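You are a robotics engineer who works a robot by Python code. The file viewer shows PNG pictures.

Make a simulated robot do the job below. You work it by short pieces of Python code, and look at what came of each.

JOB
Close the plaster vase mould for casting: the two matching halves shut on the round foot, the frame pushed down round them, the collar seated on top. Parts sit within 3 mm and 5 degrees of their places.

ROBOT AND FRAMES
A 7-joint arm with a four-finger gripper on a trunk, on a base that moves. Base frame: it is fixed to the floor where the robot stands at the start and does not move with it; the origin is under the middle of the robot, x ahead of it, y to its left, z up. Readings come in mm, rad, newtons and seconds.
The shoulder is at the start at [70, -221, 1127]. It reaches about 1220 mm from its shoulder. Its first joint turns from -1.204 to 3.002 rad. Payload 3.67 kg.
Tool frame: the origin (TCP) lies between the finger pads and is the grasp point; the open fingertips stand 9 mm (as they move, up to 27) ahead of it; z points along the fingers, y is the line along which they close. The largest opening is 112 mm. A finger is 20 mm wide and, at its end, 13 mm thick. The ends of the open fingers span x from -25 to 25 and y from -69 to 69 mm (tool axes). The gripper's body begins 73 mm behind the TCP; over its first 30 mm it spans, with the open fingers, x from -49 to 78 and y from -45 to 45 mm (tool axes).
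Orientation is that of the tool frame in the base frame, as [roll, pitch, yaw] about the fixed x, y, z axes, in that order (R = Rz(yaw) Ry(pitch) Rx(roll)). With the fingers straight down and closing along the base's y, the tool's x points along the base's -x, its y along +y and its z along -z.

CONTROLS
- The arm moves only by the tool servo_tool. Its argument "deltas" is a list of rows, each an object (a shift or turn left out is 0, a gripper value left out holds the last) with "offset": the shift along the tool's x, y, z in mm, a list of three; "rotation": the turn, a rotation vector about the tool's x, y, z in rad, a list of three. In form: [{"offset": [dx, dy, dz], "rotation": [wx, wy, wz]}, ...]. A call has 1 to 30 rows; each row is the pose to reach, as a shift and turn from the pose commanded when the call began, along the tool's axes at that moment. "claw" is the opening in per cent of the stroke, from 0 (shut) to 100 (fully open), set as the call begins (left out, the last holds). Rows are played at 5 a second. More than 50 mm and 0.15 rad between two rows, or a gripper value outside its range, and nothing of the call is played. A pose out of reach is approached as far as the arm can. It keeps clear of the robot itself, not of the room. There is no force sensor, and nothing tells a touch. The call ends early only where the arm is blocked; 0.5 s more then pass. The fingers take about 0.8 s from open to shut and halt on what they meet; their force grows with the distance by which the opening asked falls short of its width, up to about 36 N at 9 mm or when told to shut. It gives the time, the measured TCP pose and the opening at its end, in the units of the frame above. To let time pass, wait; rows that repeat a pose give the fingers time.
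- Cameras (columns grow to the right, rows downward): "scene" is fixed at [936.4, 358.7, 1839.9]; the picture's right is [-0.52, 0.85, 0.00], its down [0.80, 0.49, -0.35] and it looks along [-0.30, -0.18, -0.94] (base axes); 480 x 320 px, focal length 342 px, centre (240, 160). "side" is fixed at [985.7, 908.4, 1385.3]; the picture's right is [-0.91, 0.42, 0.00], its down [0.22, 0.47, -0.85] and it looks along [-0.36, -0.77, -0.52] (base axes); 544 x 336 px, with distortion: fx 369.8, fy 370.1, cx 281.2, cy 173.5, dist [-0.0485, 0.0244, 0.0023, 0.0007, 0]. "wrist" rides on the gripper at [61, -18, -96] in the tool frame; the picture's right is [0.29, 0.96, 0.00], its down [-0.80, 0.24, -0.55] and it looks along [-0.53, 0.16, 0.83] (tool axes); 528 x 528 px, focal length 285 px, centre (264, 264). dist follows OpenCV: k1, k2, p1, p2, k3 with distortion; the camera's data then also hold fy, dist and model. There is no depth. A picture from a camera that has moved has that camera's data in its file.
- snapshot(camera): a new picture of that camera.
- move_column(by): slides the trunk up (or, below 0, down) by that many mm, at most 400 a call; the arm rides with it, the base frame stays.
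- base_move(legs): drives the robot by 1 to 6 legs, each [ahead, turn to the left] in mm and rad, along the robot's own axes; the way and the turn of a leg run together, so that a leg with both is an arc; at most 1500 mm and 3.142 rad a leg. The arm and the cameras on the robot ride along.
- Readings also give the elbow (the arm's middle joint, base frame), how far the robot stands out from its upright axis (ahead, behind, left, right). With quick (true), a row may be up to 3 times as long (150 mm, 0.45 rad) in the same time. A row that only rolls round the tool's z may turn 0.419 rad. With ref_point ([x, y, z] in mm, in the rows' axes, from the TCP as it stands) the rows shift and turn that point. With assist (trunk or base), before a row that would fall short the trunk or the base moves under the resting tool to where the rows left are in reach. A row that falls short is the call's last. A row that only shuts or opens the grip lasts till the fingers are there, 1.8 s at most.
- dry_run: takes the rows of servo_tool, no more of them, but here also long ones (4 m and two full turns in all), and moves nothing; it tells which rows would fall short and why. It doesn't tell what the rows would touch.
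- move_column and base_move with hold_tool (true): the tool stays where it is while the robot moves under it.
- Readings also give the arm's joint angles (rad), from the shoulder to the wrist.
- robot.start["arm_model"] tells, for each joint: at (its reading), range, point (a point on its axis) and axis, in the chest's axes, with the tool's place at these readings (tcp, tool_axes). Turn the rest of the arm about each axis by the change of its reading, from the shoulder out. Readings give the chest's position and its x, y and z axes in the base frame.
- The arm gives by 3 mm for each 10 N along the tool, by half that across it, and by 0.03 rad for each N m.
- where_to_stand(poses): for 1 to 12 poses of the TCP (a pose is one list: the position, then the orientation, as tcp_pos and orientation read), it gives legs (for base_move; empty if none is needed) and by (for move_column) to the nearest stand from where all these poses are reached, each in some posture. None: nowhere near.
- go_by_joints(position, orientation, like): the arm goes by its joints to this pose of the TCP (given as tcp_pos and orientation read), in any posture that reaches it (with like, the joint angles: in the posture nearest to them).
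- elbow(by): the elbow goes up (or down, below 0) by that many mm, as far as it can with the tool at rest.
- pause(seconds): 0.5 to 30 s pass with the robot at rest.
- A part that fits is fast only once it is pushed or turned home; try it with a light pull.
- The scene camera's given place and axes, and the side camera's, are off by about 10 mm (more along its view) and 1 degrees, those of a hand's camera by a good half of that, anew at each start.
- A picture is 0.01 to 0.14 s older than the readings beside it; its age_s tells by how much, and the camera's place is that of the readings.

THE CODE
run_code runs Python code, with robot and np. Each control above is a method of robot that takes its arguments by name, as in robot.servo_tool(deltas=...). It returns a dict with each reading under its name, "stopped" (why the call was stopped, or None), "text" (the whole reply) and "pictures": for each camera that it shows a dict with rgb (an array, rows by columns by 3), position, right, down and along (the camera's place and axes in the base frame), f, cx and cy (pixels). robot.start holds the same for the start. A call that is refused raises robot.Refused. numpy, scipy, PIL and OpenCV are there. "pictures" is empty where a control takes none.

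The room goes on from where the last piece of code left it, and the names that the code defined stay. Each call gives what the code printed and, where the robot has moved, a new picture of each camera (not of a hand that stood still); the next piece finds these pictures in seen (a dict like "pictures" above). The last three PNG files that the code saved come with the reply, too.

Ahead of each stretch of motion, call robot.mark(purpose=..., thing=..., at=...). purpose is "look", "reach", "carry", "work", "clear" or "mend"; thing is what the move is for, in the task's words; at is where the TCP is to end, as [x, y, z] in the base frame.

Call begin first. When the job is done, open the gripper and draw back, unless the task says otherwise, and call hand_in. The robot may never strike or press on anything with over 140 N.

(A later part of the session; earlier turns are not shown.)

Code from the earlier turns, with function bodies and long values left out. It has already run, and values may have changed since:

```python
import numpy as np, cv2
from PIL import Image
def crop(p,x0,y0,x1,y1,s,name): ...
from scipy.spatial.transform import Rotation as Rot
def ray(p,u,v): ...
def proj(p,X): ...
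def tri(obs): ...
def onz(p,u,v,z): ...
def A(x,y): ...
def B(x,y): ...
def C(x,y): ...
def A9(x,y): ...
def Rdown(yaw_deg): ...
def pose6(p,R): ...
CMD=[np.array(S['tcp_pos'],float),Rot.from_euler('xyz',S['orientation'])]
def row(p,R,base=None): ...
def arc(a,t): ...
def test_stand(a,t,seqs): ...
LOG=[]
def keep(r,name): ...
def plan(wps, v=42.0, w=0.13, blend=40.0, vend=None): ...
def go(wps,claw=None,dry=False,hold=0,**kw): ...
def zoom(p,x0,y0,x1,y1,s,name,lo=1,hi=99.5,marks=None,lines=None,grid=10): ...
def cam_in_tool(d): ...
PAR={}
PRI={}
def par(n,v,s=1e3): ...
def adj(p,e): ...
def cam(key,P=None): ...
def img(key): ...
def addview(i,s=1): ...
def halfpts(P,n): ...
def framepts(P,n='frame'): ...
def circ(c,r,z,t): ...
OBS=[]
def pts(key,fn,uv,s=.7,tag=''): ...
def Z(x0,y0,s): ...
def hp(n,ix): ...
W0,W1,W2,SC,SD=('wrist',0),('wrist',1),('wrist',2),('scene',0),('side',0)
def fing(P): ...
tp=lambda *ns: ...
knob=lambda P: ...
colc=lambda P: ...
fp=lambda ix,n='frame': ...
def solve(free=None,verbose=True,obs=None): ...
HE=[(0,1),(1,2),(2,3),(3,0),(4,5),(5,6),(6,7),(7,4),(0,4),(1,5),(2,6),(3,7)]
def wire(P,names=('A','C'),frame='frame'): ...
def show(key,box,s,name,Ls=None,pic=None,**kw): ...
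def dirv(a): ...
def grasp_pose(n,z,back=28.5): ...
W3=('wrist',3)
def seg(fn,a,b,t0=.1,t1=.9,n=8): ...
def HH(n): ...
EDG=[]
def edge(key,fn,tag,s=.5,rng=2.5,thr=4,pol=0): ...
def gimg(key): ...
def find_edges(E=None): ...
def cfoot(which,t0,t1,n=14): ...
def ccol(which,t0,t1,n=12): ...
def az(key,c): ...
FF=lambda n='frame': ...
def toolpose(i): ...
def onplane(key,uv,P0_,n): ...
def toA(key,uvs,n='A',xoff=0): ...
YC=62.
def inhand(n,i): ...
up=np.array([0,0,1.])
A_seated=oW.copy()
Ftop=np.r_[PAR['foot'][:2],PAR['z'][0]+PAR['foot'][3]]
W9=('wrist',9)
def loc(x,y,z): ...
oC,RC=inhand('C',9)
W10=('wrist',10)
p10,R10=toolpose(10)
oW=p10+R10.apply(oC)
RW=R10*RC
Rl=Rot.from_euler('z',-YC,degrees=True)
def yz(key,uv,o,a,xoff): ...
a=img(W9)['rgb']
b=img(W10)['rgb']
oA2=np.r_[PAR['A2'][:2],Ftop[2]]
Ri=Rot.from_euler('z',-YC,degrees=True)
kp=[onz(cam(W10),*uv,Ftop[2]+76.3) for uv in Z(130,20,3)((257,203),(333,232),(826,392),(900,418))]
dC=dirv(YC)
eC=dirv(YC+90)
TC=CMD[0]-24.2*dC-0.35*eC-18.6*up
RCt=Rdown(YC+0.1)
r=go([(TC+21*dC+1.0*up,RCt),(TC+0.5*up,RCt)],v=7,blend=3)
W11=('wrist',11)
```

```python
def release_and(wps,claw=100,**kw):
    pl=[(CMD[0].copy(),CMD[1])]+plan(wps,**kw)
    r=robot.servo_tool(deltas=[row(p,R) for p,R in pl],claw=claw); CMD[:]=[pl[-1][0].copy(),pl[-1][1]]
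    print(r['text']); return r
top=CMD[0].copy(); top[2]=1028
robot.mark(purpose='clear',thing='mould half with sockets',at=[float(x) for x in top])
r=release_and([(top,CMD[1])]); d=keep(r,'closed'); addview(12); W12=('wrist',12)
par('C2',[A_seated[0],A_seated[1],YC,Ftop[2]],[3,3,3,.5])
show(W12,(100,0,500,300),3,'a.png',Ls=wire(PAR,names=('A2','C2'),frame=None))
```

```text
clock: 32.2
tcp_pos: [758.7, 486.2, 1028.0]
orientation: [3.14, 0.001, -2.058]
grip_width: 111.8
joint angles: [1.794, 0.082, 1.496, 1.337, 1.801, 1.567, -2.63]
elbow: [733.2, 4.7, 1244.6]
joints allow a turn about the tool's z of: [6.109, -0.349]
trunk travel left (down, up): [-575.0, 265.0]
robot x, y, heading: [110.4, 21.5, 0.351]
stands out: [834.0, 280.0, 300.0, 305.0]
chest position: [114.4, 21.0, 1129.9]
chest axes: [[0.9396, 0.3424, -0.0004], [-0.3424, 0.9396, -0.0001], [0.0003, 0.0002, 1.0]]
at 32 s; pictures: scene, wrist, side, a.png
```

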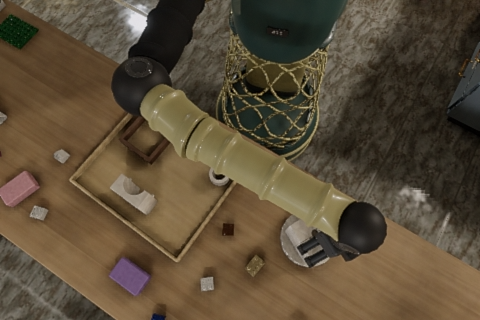

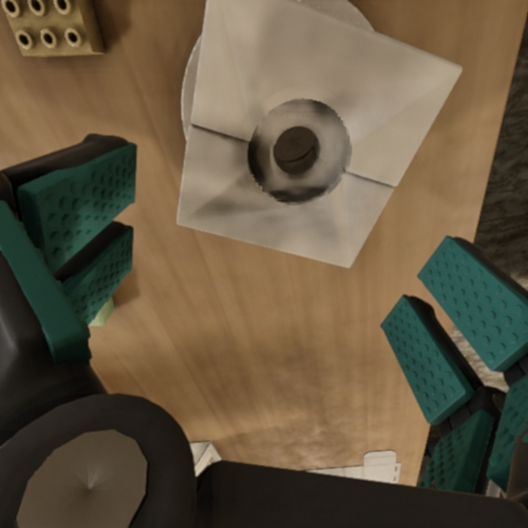

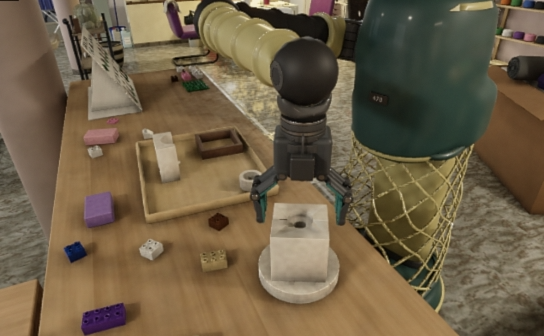

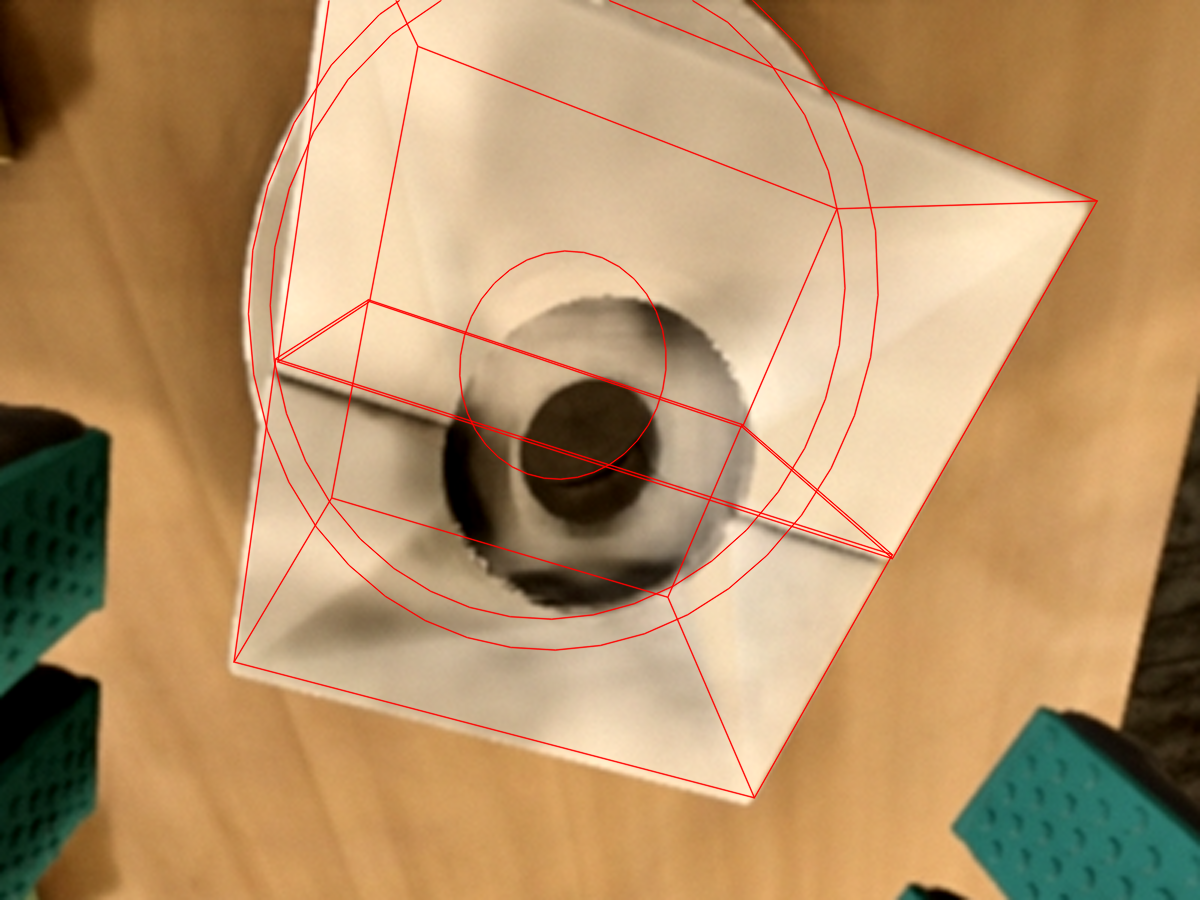

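```python
par('M',[745.7,459.7,YC,96.3,96,99.6],[3,3,3,3,3,2]); par('seat',[22.5],3)
def mouldpts(P):
    x,y,a,lx,ly,h=P['M']; z=P['z'][0]+P['foot'][3]; s=np.array([[-1,-1],[-1,1],[1,1],[1,-1]])/2
    L=np.r_[np.c_[s*[lx,ly],[h]*4],np.c_[s*[lx,ly],[0]*4]]
    return Rot.from_euler('z',a,degrees=True).apply(L)+[x,y,z]
def cseat(t0,t1,n=16):
    t=np.linspace(t0,t1,n); return lambda P:circ(P['M'],P['seat'][0],P['z'][0]+P['foot'][3]+P['M'][5],t)
edge(W12,seg(mouldpts,0,1,.7,.95,5),'M',rng=5);edge(W12,seg(mouldpts,1,2,n=12),'M',rng=4);edge(W12,seg(mouldpts,2,3),'M',rng=4);edge(W12,seg(mouldpts,3,0,.05,.3,5),'M',rng=4);edge(W12,seg(mouldpts,3,0,.84,.9,3),'M',rng=4)
edge(W12,cseat(0,345,24),'seat',rng=4,thr=6)
edge(W12,cfoot('top',YC-125,YC-75,8),'ftop',rng=3);edge(W12,cfoot('top',YC+135,YC+150,4),'ftop',rng=3)
SD12=('side',12)
for a,b in [(0,1),(3,0),(1,2)]: edge(SD12,seg(mouldpts,a,b,.2,.8,5),'M',rng=2)
edge(SD12,seg(mouldpts,2,6,.1,.4,4),'M',rng=2);edge(SD12,seg(mouldpts,3,7,.1,.4,4),'M',rng=2)
PRI['n12']=(np.zeros(6),PRI['n12'][1]*1.3)
for it in range(2): solve(free=['n12','M','seat'],obs=[o for o in find_edges() if o[0] in (W12,SD12)],verbose=it==1)
print(Ftop)
fx,fy,fa=PAR['frame'][:3]
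wallc=(PAR['frame'][4]+PAR['frame'][6])/4
pf=np.array([fx,fy,0])+wallc*dirv(fa+90)
print(pf)
wp=[((745,250,1040),Rdown(30)),(pf+[0,20,1000],Rdown(fa)),(pf+[0,0,950],Rdown(fa))]
go(wp,dry=True)
```

```text
n12 [0.2, -0.39, 0.24, 0.03, 0.16, 0.12] +- [0.3, 0.5, 0.4, 0.1, 0.1, 0.1]
M [745.74, 459.84, 61.69, 96.11, 96.01, 100.31] +- [0.2, 0.3, 0.1, 0.4, 0.3, 0.5]
seat [21.99] +- [0.1]
('wrist', 12) M 0.34; ('wrist', 12) seat 1.30; ('wrist', 12) ftop 0.42; ('side', 12) M 0.19
[745.968 459.583 885.451]
[743.703 -38.948   0.   ]
15 rows every row is in reach
at 32 s; pictures: scene, wrist, side
```

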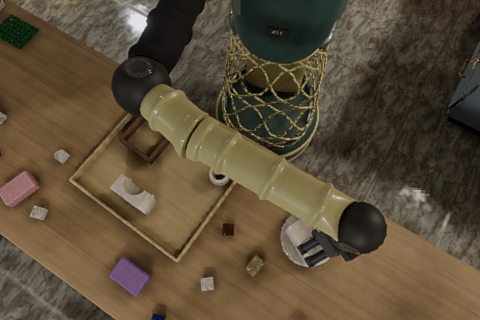

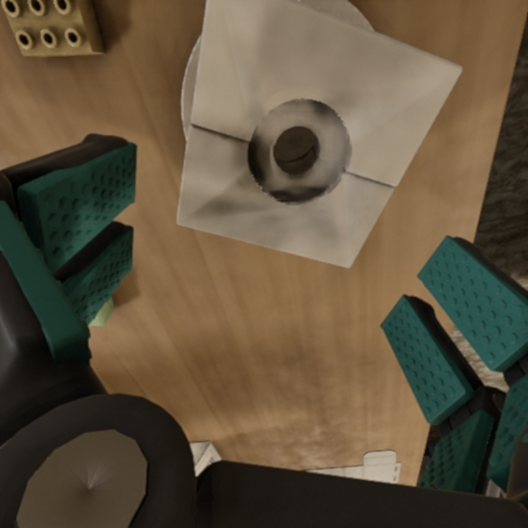

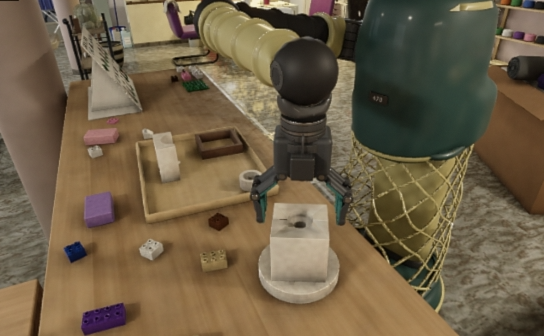

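```python
wp=[((750,250,1035),Rdown(33)),(pf+[0,25,995],Rdown(fa)),(pf+[0,0,955],Rdown(fa))]
robot.mark(purpose='reach',thing='frame',at=[float(pf[0]),float(pf[1]),906.])
r=go(wp,claw=30,v=45); d=keep(r,'preF'); addview(13); W13=('wrist',13)
show(W13,(0,0,528,528),2,'a.png',Ls=wire(PAR,names=()))
zoom(LOG[13]['pics']['side'],180,90,270,170,11,'b.png')
```

```text
t 36.0 tcp [742.5, -39.4, 955.4] err [-1.203 -0.452  0.4  ] rot err deg [0.15, -0.01, -0.22] w 34.1 j [1.913, 1.129, 1.299, 2.232, 1.707, 1.51, -1.644] elbow [640.6, -509.3, 1198.3]
at 36 s; pictures: scene, wrist, side, a.png, b.png
```

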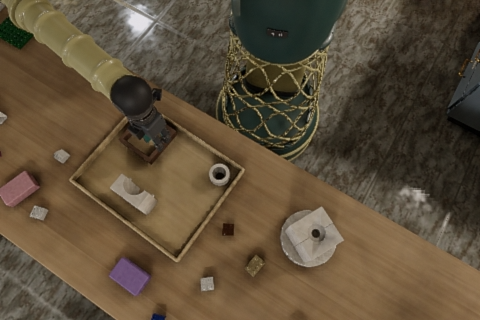

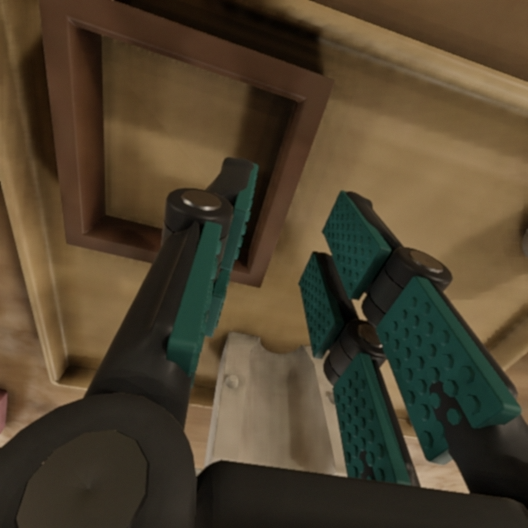

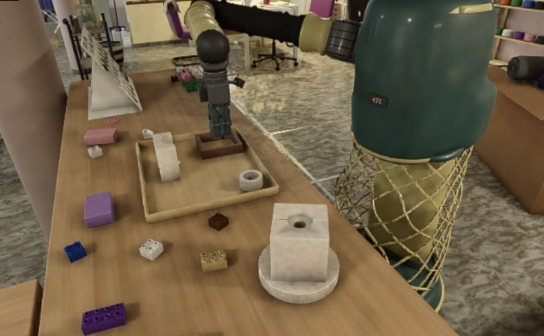

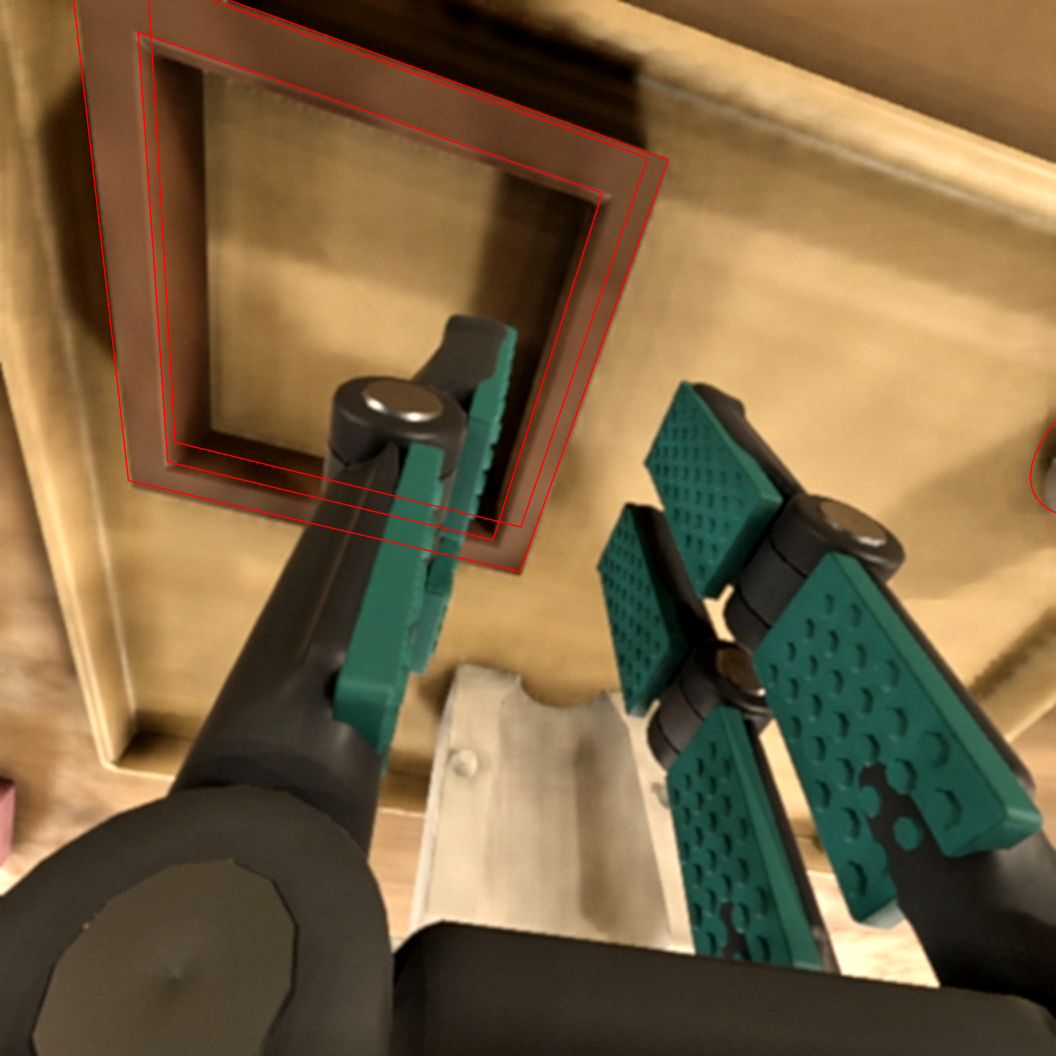

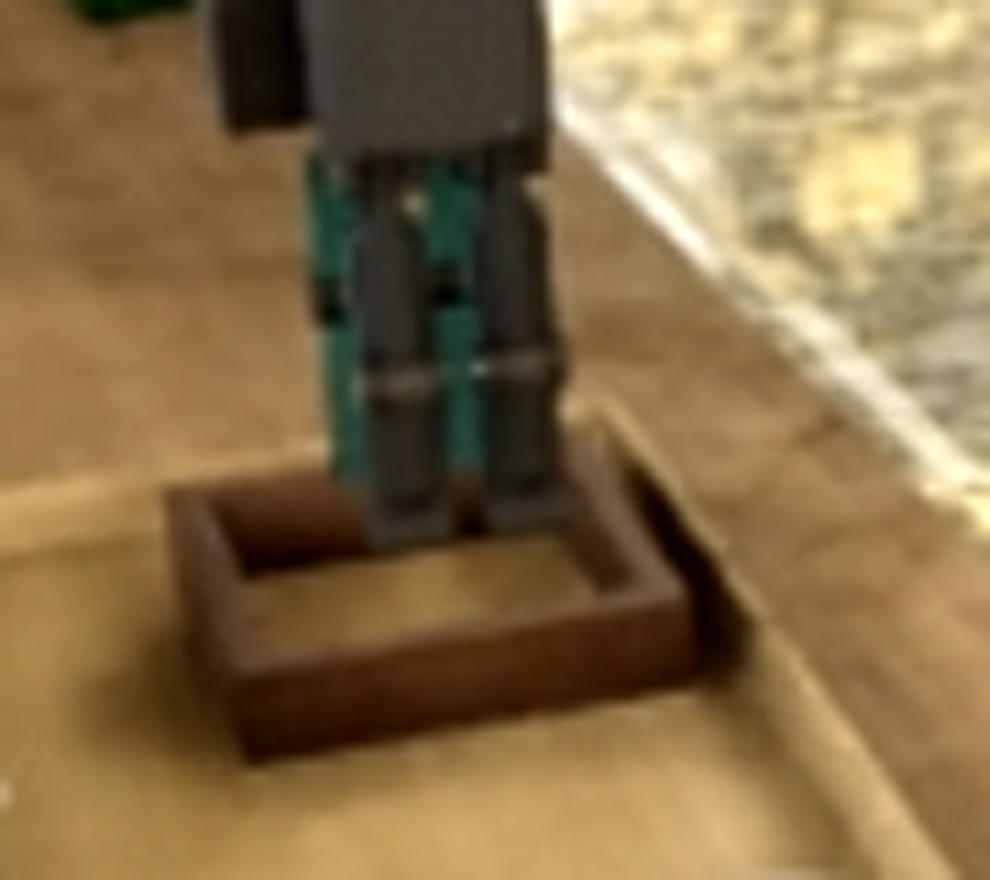

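```python
def zoomg(p,x0,y0,x1,y1,s,name,gain=2.2,lines=None):
    q=dict(rgb=np.clip(p['rgb'].astype(float)*gain,0,255).astype(np.uint8)); zoom(q,x0,y0,x1,y1,s,name,lo=0,hi=100,lines=lines)
zoomg(img(W13),25,0,185,260,4,'a.png')
zoomg(img(W13),200,50,350,300,4,'b.png')
ct=cam('tool')
for uv,y in [((342,191),17),((322.5,232),17),((313.5,252.5),17),((299,284),17),((257.5,165),-17)]:
    o,dv=ray(ct,*uv); print(uv,(o+dv*(y-o[1])/dv[1]).round(1))
for uv,x in [((342,191),24.8),((322.5,232),5.2),((313.5,252.5),-5.2),((299,284),-24.8),((257.5,165),24.8)]:
    o,dv=ray(ct,*uv); print(uv,(o+dv*(x-o[0])/dv[0]).round(1))
zoom(img(W13),215,150,405,310,6,'c.png',hi=100,marks=proj(ct,np.array([[x,y,26] for y in (-17,17) for x in (24.8,5.2,-5.2,-24.8)])))
```

```text
(342, 191) [25.5 17.  23. ]
(322.5, 232) [ 6.2 17.  23.6]
(313.5, 252.5) [-4.3 17.  23.1]
(299, 284) [-23.   17.   23.1]
(257.5, 165) [ 22.4 -17.   35.5]
(342, 191) [24.8 18.  25.6]
(322.5, 232) [ 5.2 17.9 26. ]
(313.5, 252.5) [-5.2 17.6 24.9]
(299, 284) [-24.8  17.9  25.7]
(257.5, 165) [ 24.8 -17.4  26.2]
at 36 s; pictures: a.png, b.png, c.png
```

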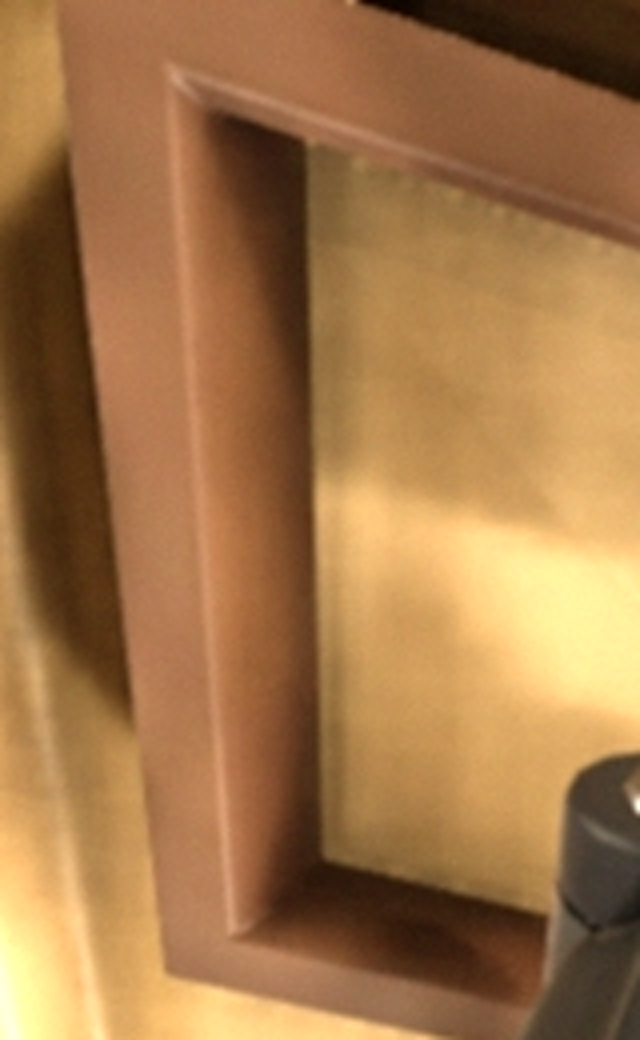

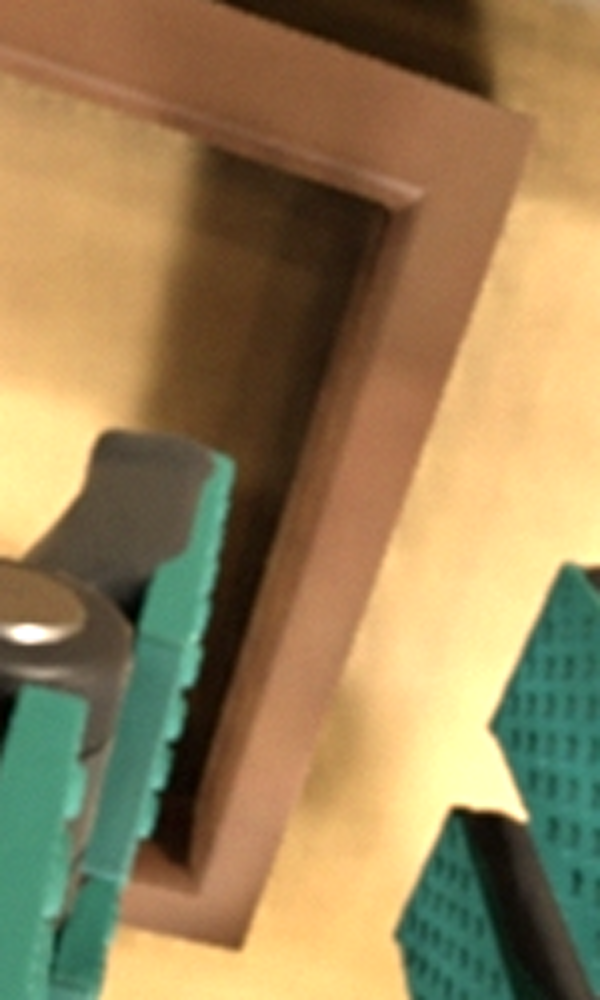

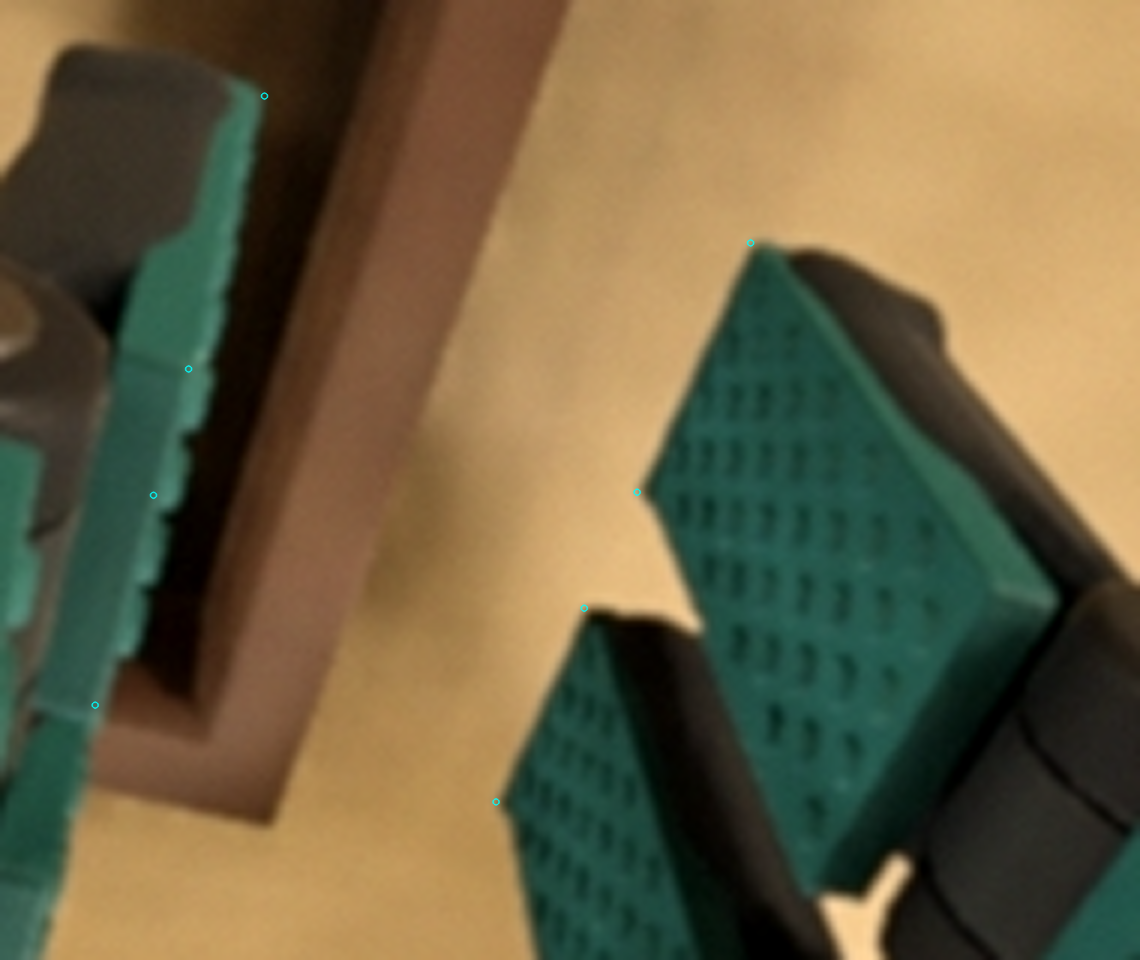

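```python
EDG[:]=[e for e in EDG if not (e[2]=='frame' and e[0] in (W2,W3))]
za=Z(25,0,4);zb=Z(200,50,4)
pts(W13,fp([4,7,3,5,6,1,2]),za((170,68),(232,937),(165,972))+zb((422,193),(203,890),(535,118),(242,947)),.6,'frame')
for a,b,t0,t1 in [(0,3,.2,.95),(1,2,.05,.95),(0,1,.45,.9),(3,2,.03,.35),(3,2,.85,.97)]: edge(W13,seg(FF(),a,b,t0,t1),'frame',rng=3,thr=3)
edge(W3,seg(FF(),1,2,.4,.85),'frame',thr=3);edge(W2,seg(FF(),1,2,.2,.9),'frame',thr=3);edge(W2,seg(FF(),0,3,.05,.35,4),'frame',thr=3)
for it in range(2): solve(free=['n13','frame'],obs=OBS+find_edges(),verbose=False)
print(PAR['frame'],PAR['n13'])
fx,fy,fa=PAR['frame'][:3]; Rf=Rot.from_euler('z',-fa,degrees=True); of=np.array([fx,fy,PAR['z'][1]])
c=cam(W13); print('cam',Rf.apply(c['position']-of))
for nm,uv in zip(['near sil L','near sil R','far bottom corner','cham corner L','cham corner R','left bottom','right bottom'],za((305,143))+zb((200,145))+za((322,860),(205,105))+zb((392,207))+za((313,500))+zb((300,470))):
    print(nm,[Rf.apply(onz(c,*uv,of[2]+z)-of).round(1).tolist() for z in (0,3,6,20,24)])
show(W13,(0,0,350,300),3,'a.png',Ls=wire(PAR,names=()))
```

```text
[739.945 -93.8    -3.641 121.728 121.877 101.119 101.308  27.382] [-0.288 -0.803 -0.223  0.045 -0.012  0.041]
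cam [-54.581  30.99  176.616]
near sil L [[-47.0, -50.2, 0.0], [-47.1, -48.8, 3.0], [-47.2, -47.4, 6.0], [-47.8, -41.0, 20.0], [-48.0, -39.1, 24.0]]
near sil R [[-46.9, 24.6, 0.0], [-47.0, 24.7, 3.0], [-47.1, 24.8, 6.0], [-47.7, 25.3, 20.0], [-47.9, 25.4, 24.0]]
far bottom corner [[51.0, -50.2, 0.0], [49.2, -48.8, 3.0], [47.4, -47.5, 6.0], [39.0, -41.0, 20.0], [36.6, -39.2, 24.0]]
cham corner L [[-47.4, -61.6, 0.0], [-47.5, -60.0, 3.0], [-47.6, -58.4, 6.0], [-48.2, -51.1, 20.0], [-48.4, -49.0, 24.0]]
cham corner R [[-47.2, 51.2, 0.0], [-47.3, 50.9, 3.0], [-47.4, 50.6, 6.0], [-48.0, 48.9, 20.0], [-48.2, 48.5, 24.0]]
left bottom [[-6.0, -50.2, 0.0], [-6.8, -48.9, 3.0], [-7.6, -47.5, 6.0], [-11.5, -41.0, 20.0], [-12.6, -39.2, 24.0]]
right bottom [[-10.5, 49.7, 0.0], [-11.2, 49.3, 3.0], [-12.0, 49.0, 6.0], [-15.5, 47.5, 20.0], [-16.5, 47.1, 24.0]]
at 36 s; pictures: a.png
```

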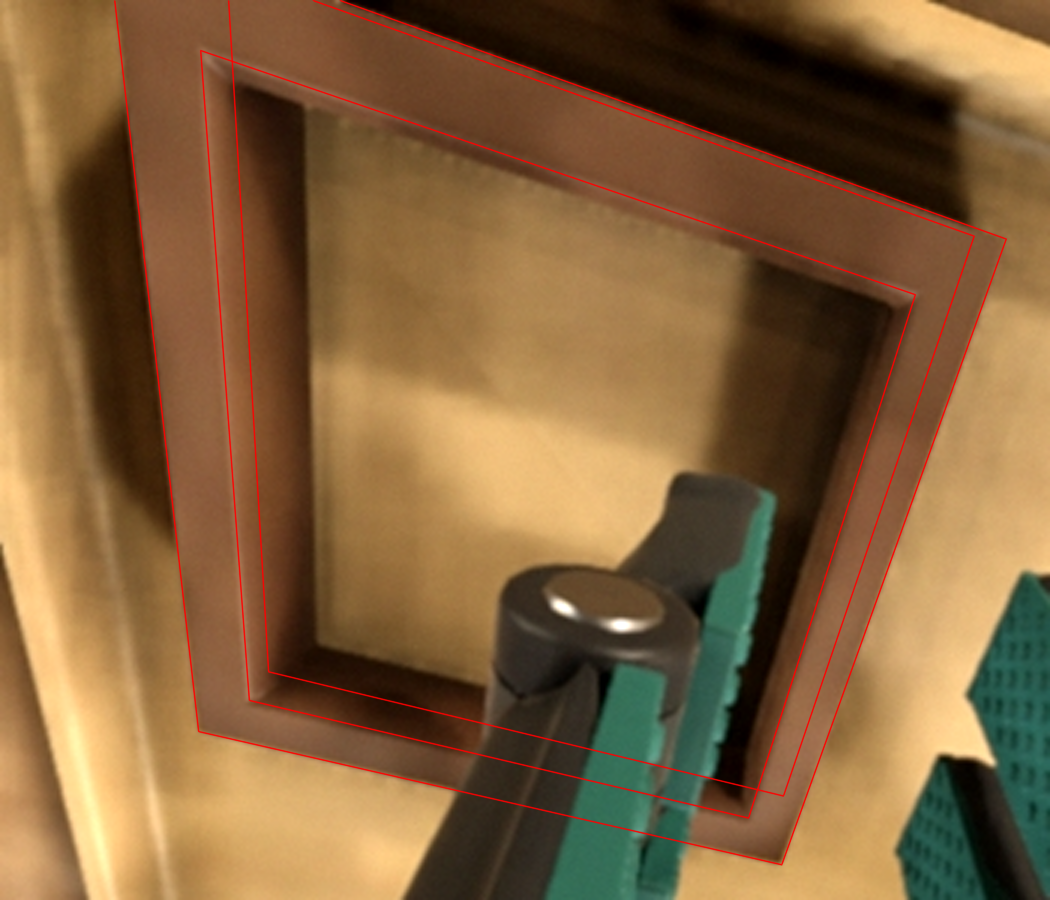

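```python
pf=np.array([fx,fy,0])+54.7*dirv(fa+90)
p13,R13=toolpose(13); off=CMD[0]-p13; print(off,np.degrees((R13*CMD[1].inv()).as_rotvec()))
g=pf+[0,0,906.5]+off*0.7
r=go([(g,Rdown(fa))],v=28)
r=go([(g,Rdown(fa))],claw=0)
d=keep(r,'gripF'); addview(14); W14=('wrist',14)
show(W14,(0,0,528,400),2,'a.png',Ls=wire(PAR,names=()))
zoom(LOG[14]['pics']['side'],180,90,270,170,11,'b.png')
```

```text
[ 0.817  1.36  -1.112] [ 0.068  0.134 -0.141]
t 37.0 tcp [741.9, -38.3, 905.4] err [-2.091 -0.042 -0.321] rot err deg [0.15, -0.01, -0.4] w 34.1 j [1.82, 1.129, 1.279, 2.241, 1.614, 1.452, -1.63] elbow [646.3, -509.0, 1180.0]
t 38.0 tcp [741.5, -37.7, 906.1] err [-2.491  0.558  0.379] rot err deg [0.1, 0.11, 0.17] w 12.5 j [1.822, 1.127, 1.279, 2.239, 1.616, 1.454, -1.637] elbow [645.1, -505.8, 1180.9]
at 38 s; pictures: scene, wrist, side, a.png, b.png
```

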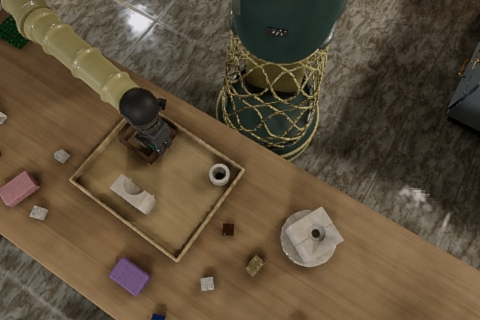

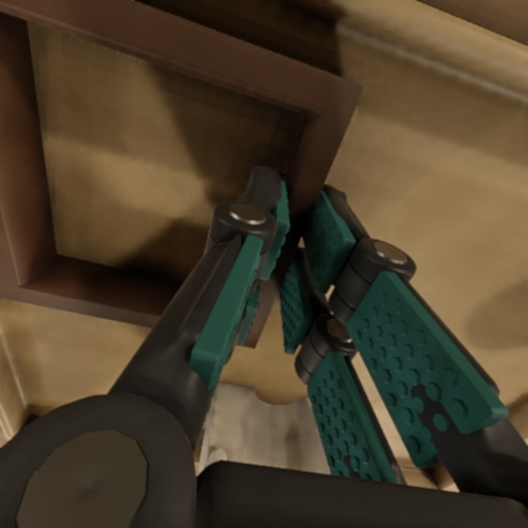

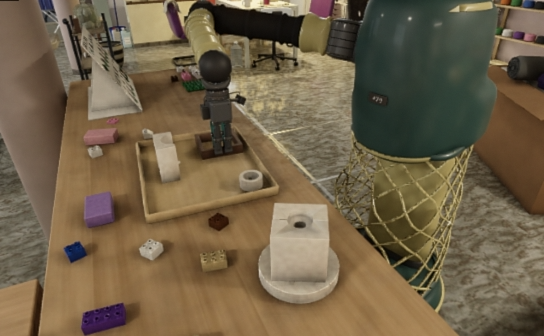

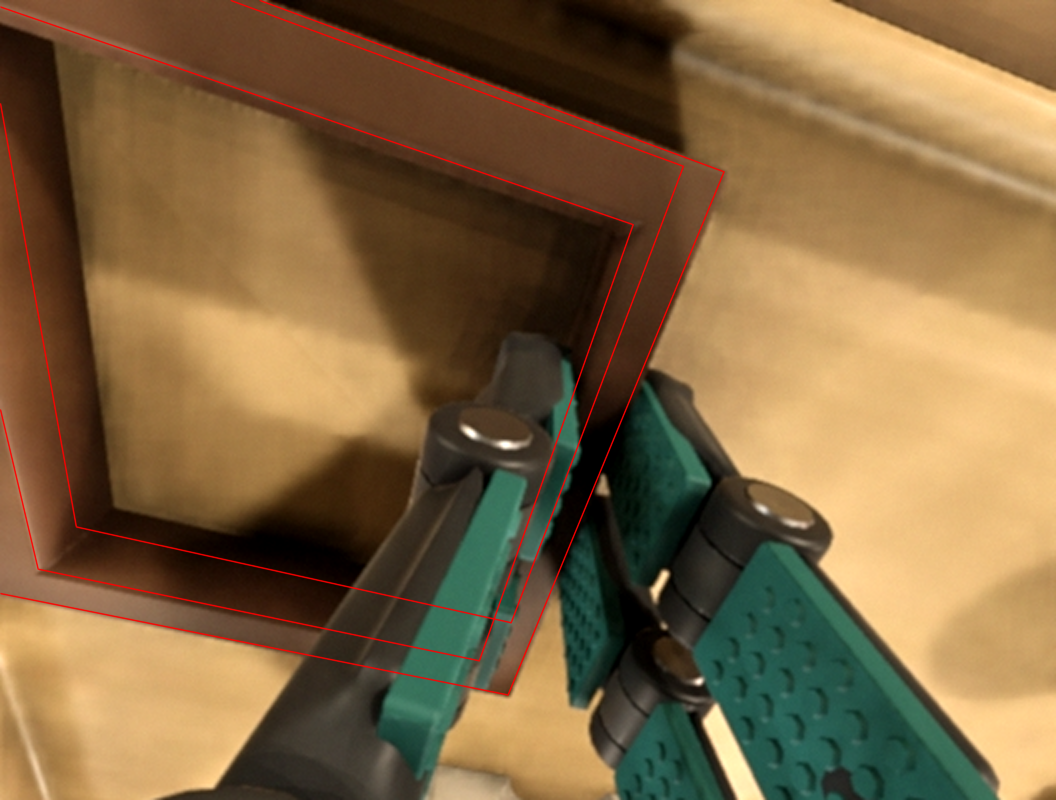

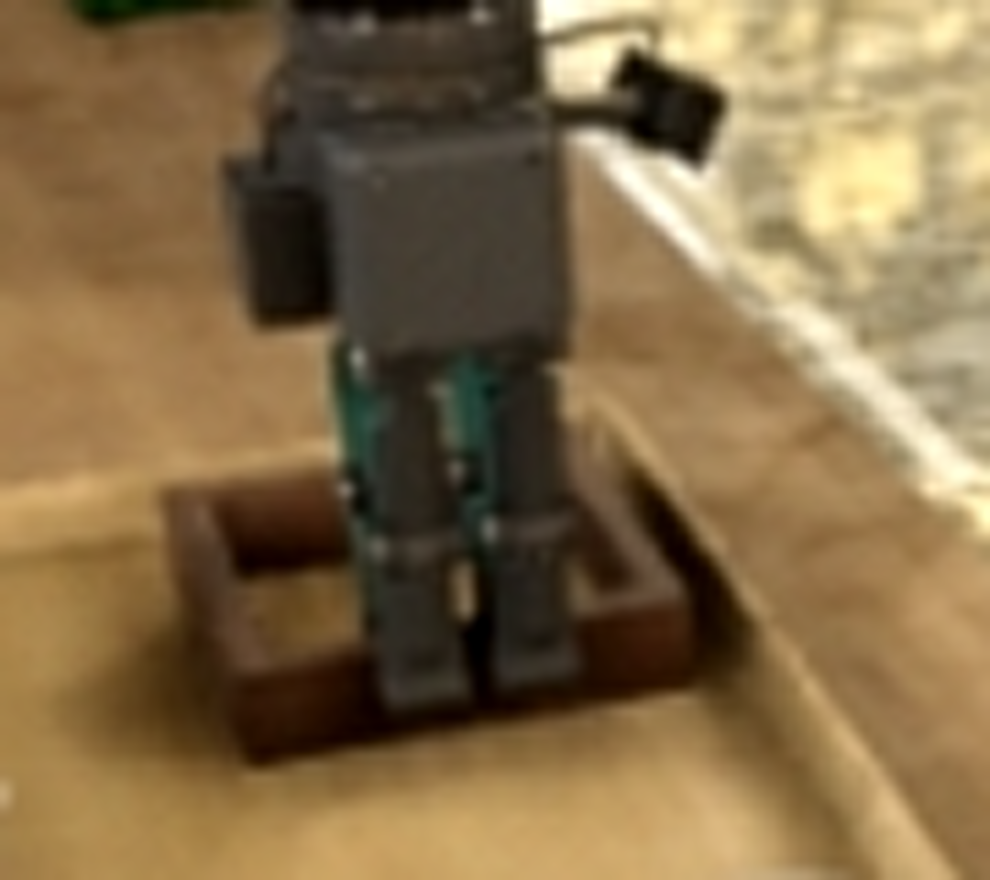

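```python
edge(W14,seg(FF(),0,1,.6,.97,8),'frame',rng=3,thr=3);edge(W14,seg(FF(),1,2,.03,.25,6),'frame',rng=3,thr=3);edge(W14,seg(FF(),3,2,.08,.5,8),'frame',rng=3,thr=3);edge(W14,seg(FF(),1,2,.8,.97,4),'frame',rng=3,thr=3)
for it in range(2): solve(free=['n14'],obs=[o for o in find_edges() if o[0]==W14],verbose=it==1)
oF,RF=inhand('frame',14); print(oF,np.degrees((RF*Rdown(0)).as_rotvec()))
YM=PAR['M'][2]; YF=YM-90; Mtop=np.r_[PAR['M'][:2],Ftop[2]+PAR['M'][5]]
preF=Mtop+[0,0,16]-Rdown(YF).apply(oF); print(preF)
wp=[(CMD[0]+[0,0,60],CMD[1]),((765,300,1065),Rdown(-22)),(preF+[0,-20,16],Rdown(YF)),(preF,Rdown(YF))]
go(wp,dry=True)
robot.mark(purpose='carry',thing='frame',at=[float(x) for x in preF-[0,0,28]])
r=go(wp,v=38); d=keep(r,'preplaceF'); addview(15); W15=('wrist',15)
zoom(img(W15),0,0,528,400,2,'a.png')
zoom(LOG[15]['pics']['side'],245,170,355,305,8,'b.png')
```

```text
n14 [-0.56, -0.37, 0.76, 0.01, 0.01, -0.01] +- [0.2, 0.2, 0.1, 0.1, 0.1, 0.1]
('wrist', 14) frame 0.16
[ -1.501 -55.137  40.215] [ 0.037 -0.07   0.048]
[ 770.566  509.098 1041.977]
17 rows every row is in reach
t 42.5 tcp [767.8, 508.2, 1043.7] err [-2.766 -0.898  1.723] rot err deg [-0.13, -0.06, 0.09] w 12.5 j [1.873, 0.019, 1.405, 1.234, 1.908, 1.527, -1.117] elbow [713.7, 32.7, 1274.7]
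at 43 s; pictures: scene, wrist, side, a.png, b.png
```

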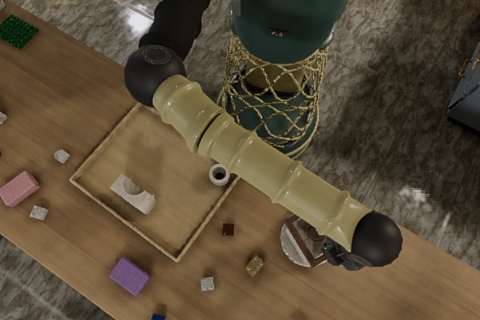

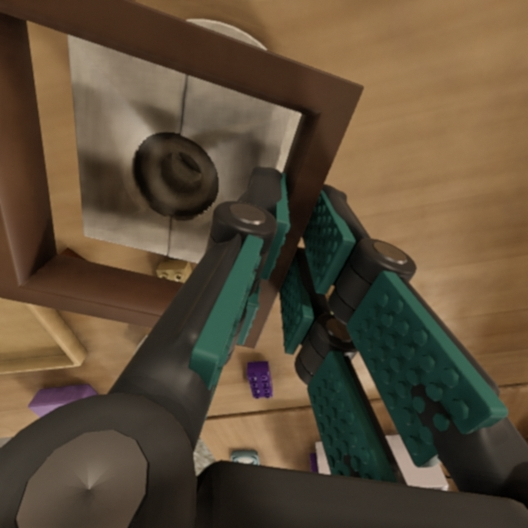

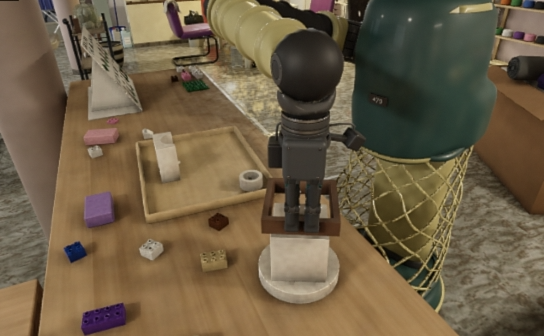

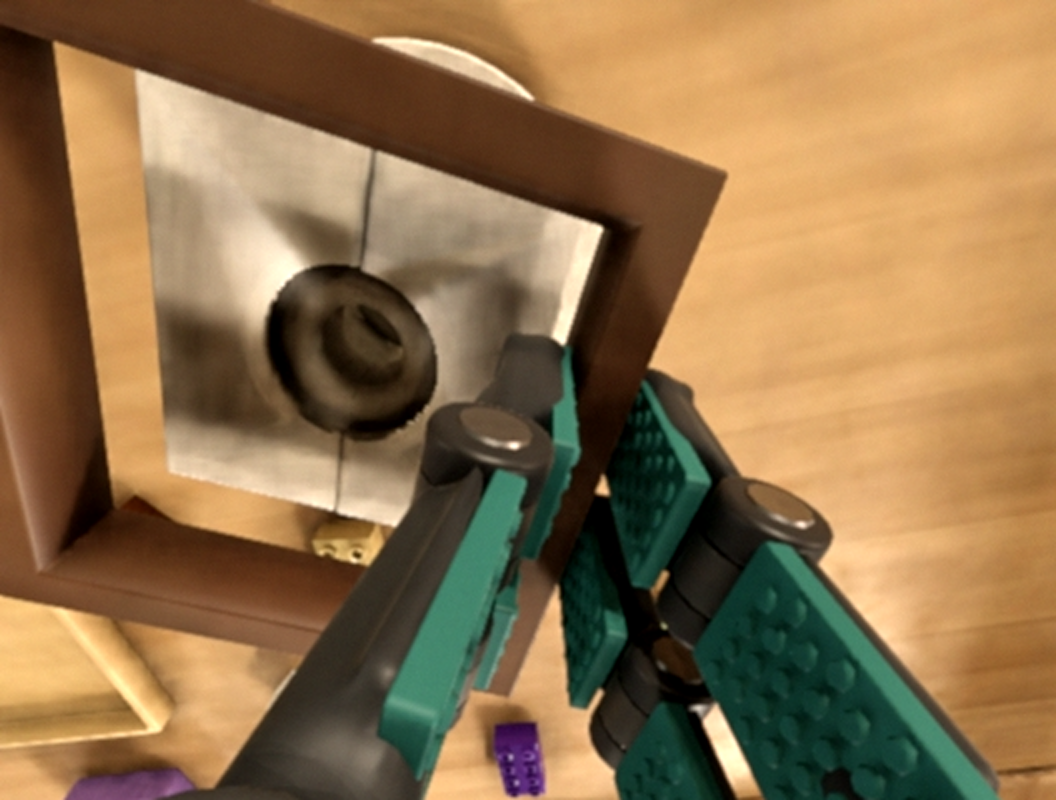

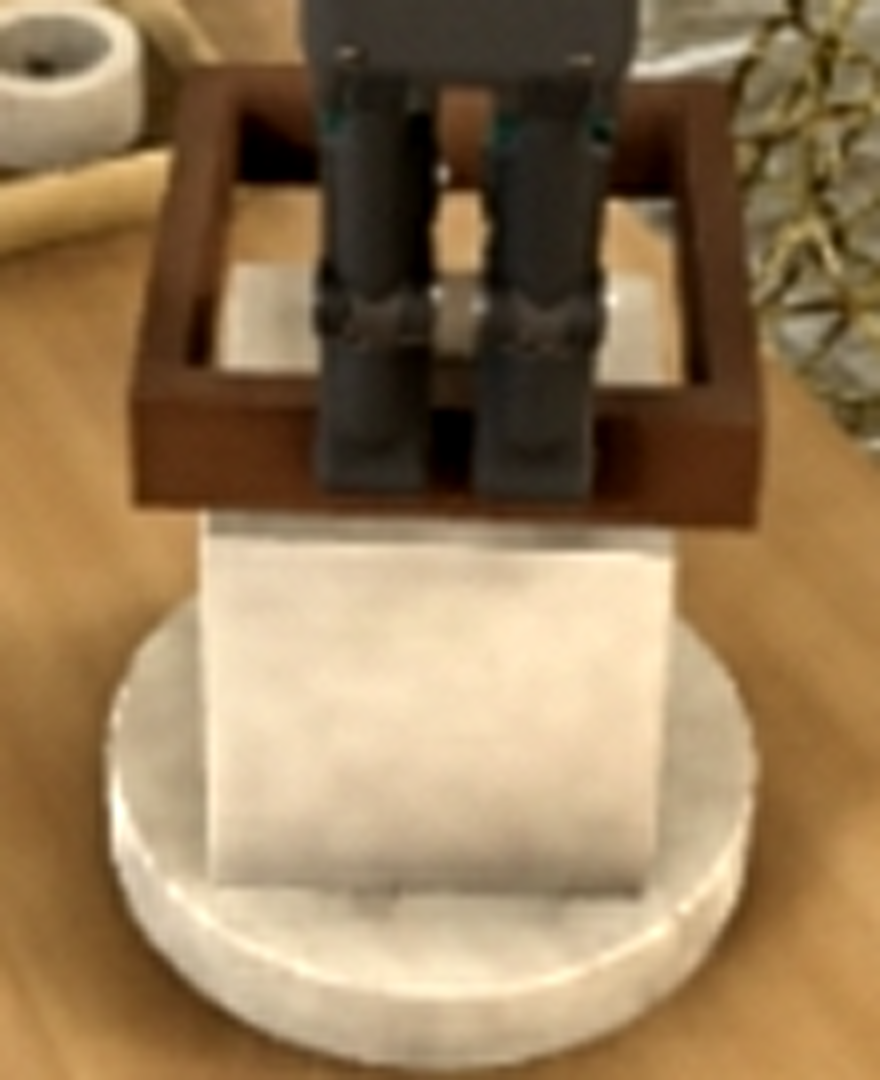

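```python
def fpose(P,n):
    x,y,a,z,rx,ry=P[n]; ox,oy,ix,iy,h=P['frame'][3:]; s=np.array([[-1,-1],[-1,1],[1,1],[1,-1]])/2
    L=np.r_[np.c_[s*[ox,oy],[h]*4],np.c_[s*[ix,iy],[h]*4],np.c_[s*[ox,oy],[0]*4],np.c_[s*[97.,97.],[3.5]*4]]
    return (Rot.from_euler('z',a,degrees=True)*Rot.from_rotvec(np.radians([rx,ry,0]))).apply(L)+[x,y,z]
FP_=lambda n:(lambda P:fpose(P,n))
def fwire(n): X=fpose(PAR,n); return [X[[0,1,2,3,0]],X[[4,5,6,7,4]],X[[8,9,10,11,8]],X[[12,13,14,15,12]]]
def mwire(): X=mouldpts(PAR); return [X[[a,b]] for a,b in HE]+[cseat(0,360,37)(PAR)]
# mould: corners 0,1 are on the far (first half) side
edge(W15,seg(mouldpts,0,1,.1,.9,10),'M',rng=5);edge(W15,seg(mouldpts,0,3,.08,.6,8),'M',rng=5);edge(W15,cseat(0,345,24),'seat',rng=4,thr=6,s=1.)
edge(W15,cfoot('top',YF+180-35,YF+180-8,6),'ftop',rng=3)
for it in range(2): solve(free=['n15'],obs=[o for o in find_edges() if o[0]==W15],verbose=it==1)
p15,R15=toolpose(15); o=p15+R15.apply(oF); e=(R15*RF).as_euler('xyz',degrees=True)
par('F1',[o[0],o[1],e[2],o[2],0,0],[3,3,2,3,2,2])
n0=len(EDG)
edge(W15,seg(FP_('F1'),0,1,.6,.97,8),'F1',rng=3,thr=3);edge(W15,seg(FP_('F1'),1,2,.03,.25,6),'F1',rng=3,thr=3);edge(W15,seg(FP_('F1'),3,2,.08,.5,8),'F1',rng=3,thr=3);edge(W15,seg(FP_('F1'),1,2,.85,.97,4),'F1',rng=3,thr=3)
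for it in range(2): solve(free=['F1'],obs=find_edges(EDG[n0:]),verbose=it==1)
print('inhand prediction',o,e,'mould',PAR['M'],'delta',Mtop[:2]-PAR['F1'][:2],Mtop[:2]-o[:2],p15,CMD[0])
show(W15,(0,0,380,380),3,'a.png',Ls=fwire('F1')+mwire())
show(('side',15),(245,170,355,305),8,'b.png',Ls=fwire('F1')+mwire())
```

```text
n15 [0.04, 0.02, -0.65, -0.03, -0.09, 0.08] +- [0.3, 0.2, 0.2, 0.1, 0.1, 0.1]
('wrist', 15) M 0.49; ('wrist', 15) seat 1.05; ('wrist', 15) ftop 0.72
F1 [744.05, 459.27, -28.29, 1005.0, -0.17, 0.77] +- [0.2, 0.1, 0.1, 0.5, 0.4, 0.6]
('wrist', 15) F1 0.23
inhand prediction [ 744.285  459.512 1004.246] [ -0.162  -0.188 -28.402] mould [745.738 459.844  61.688  96.109  96.006 100.311] delta [1.688 0.574] [1.453 0.332] [ 769.12   508.864 1044.338] [ 770.566  509.098 1041.977]
at 43 s; pictures: a.png, b.png
```

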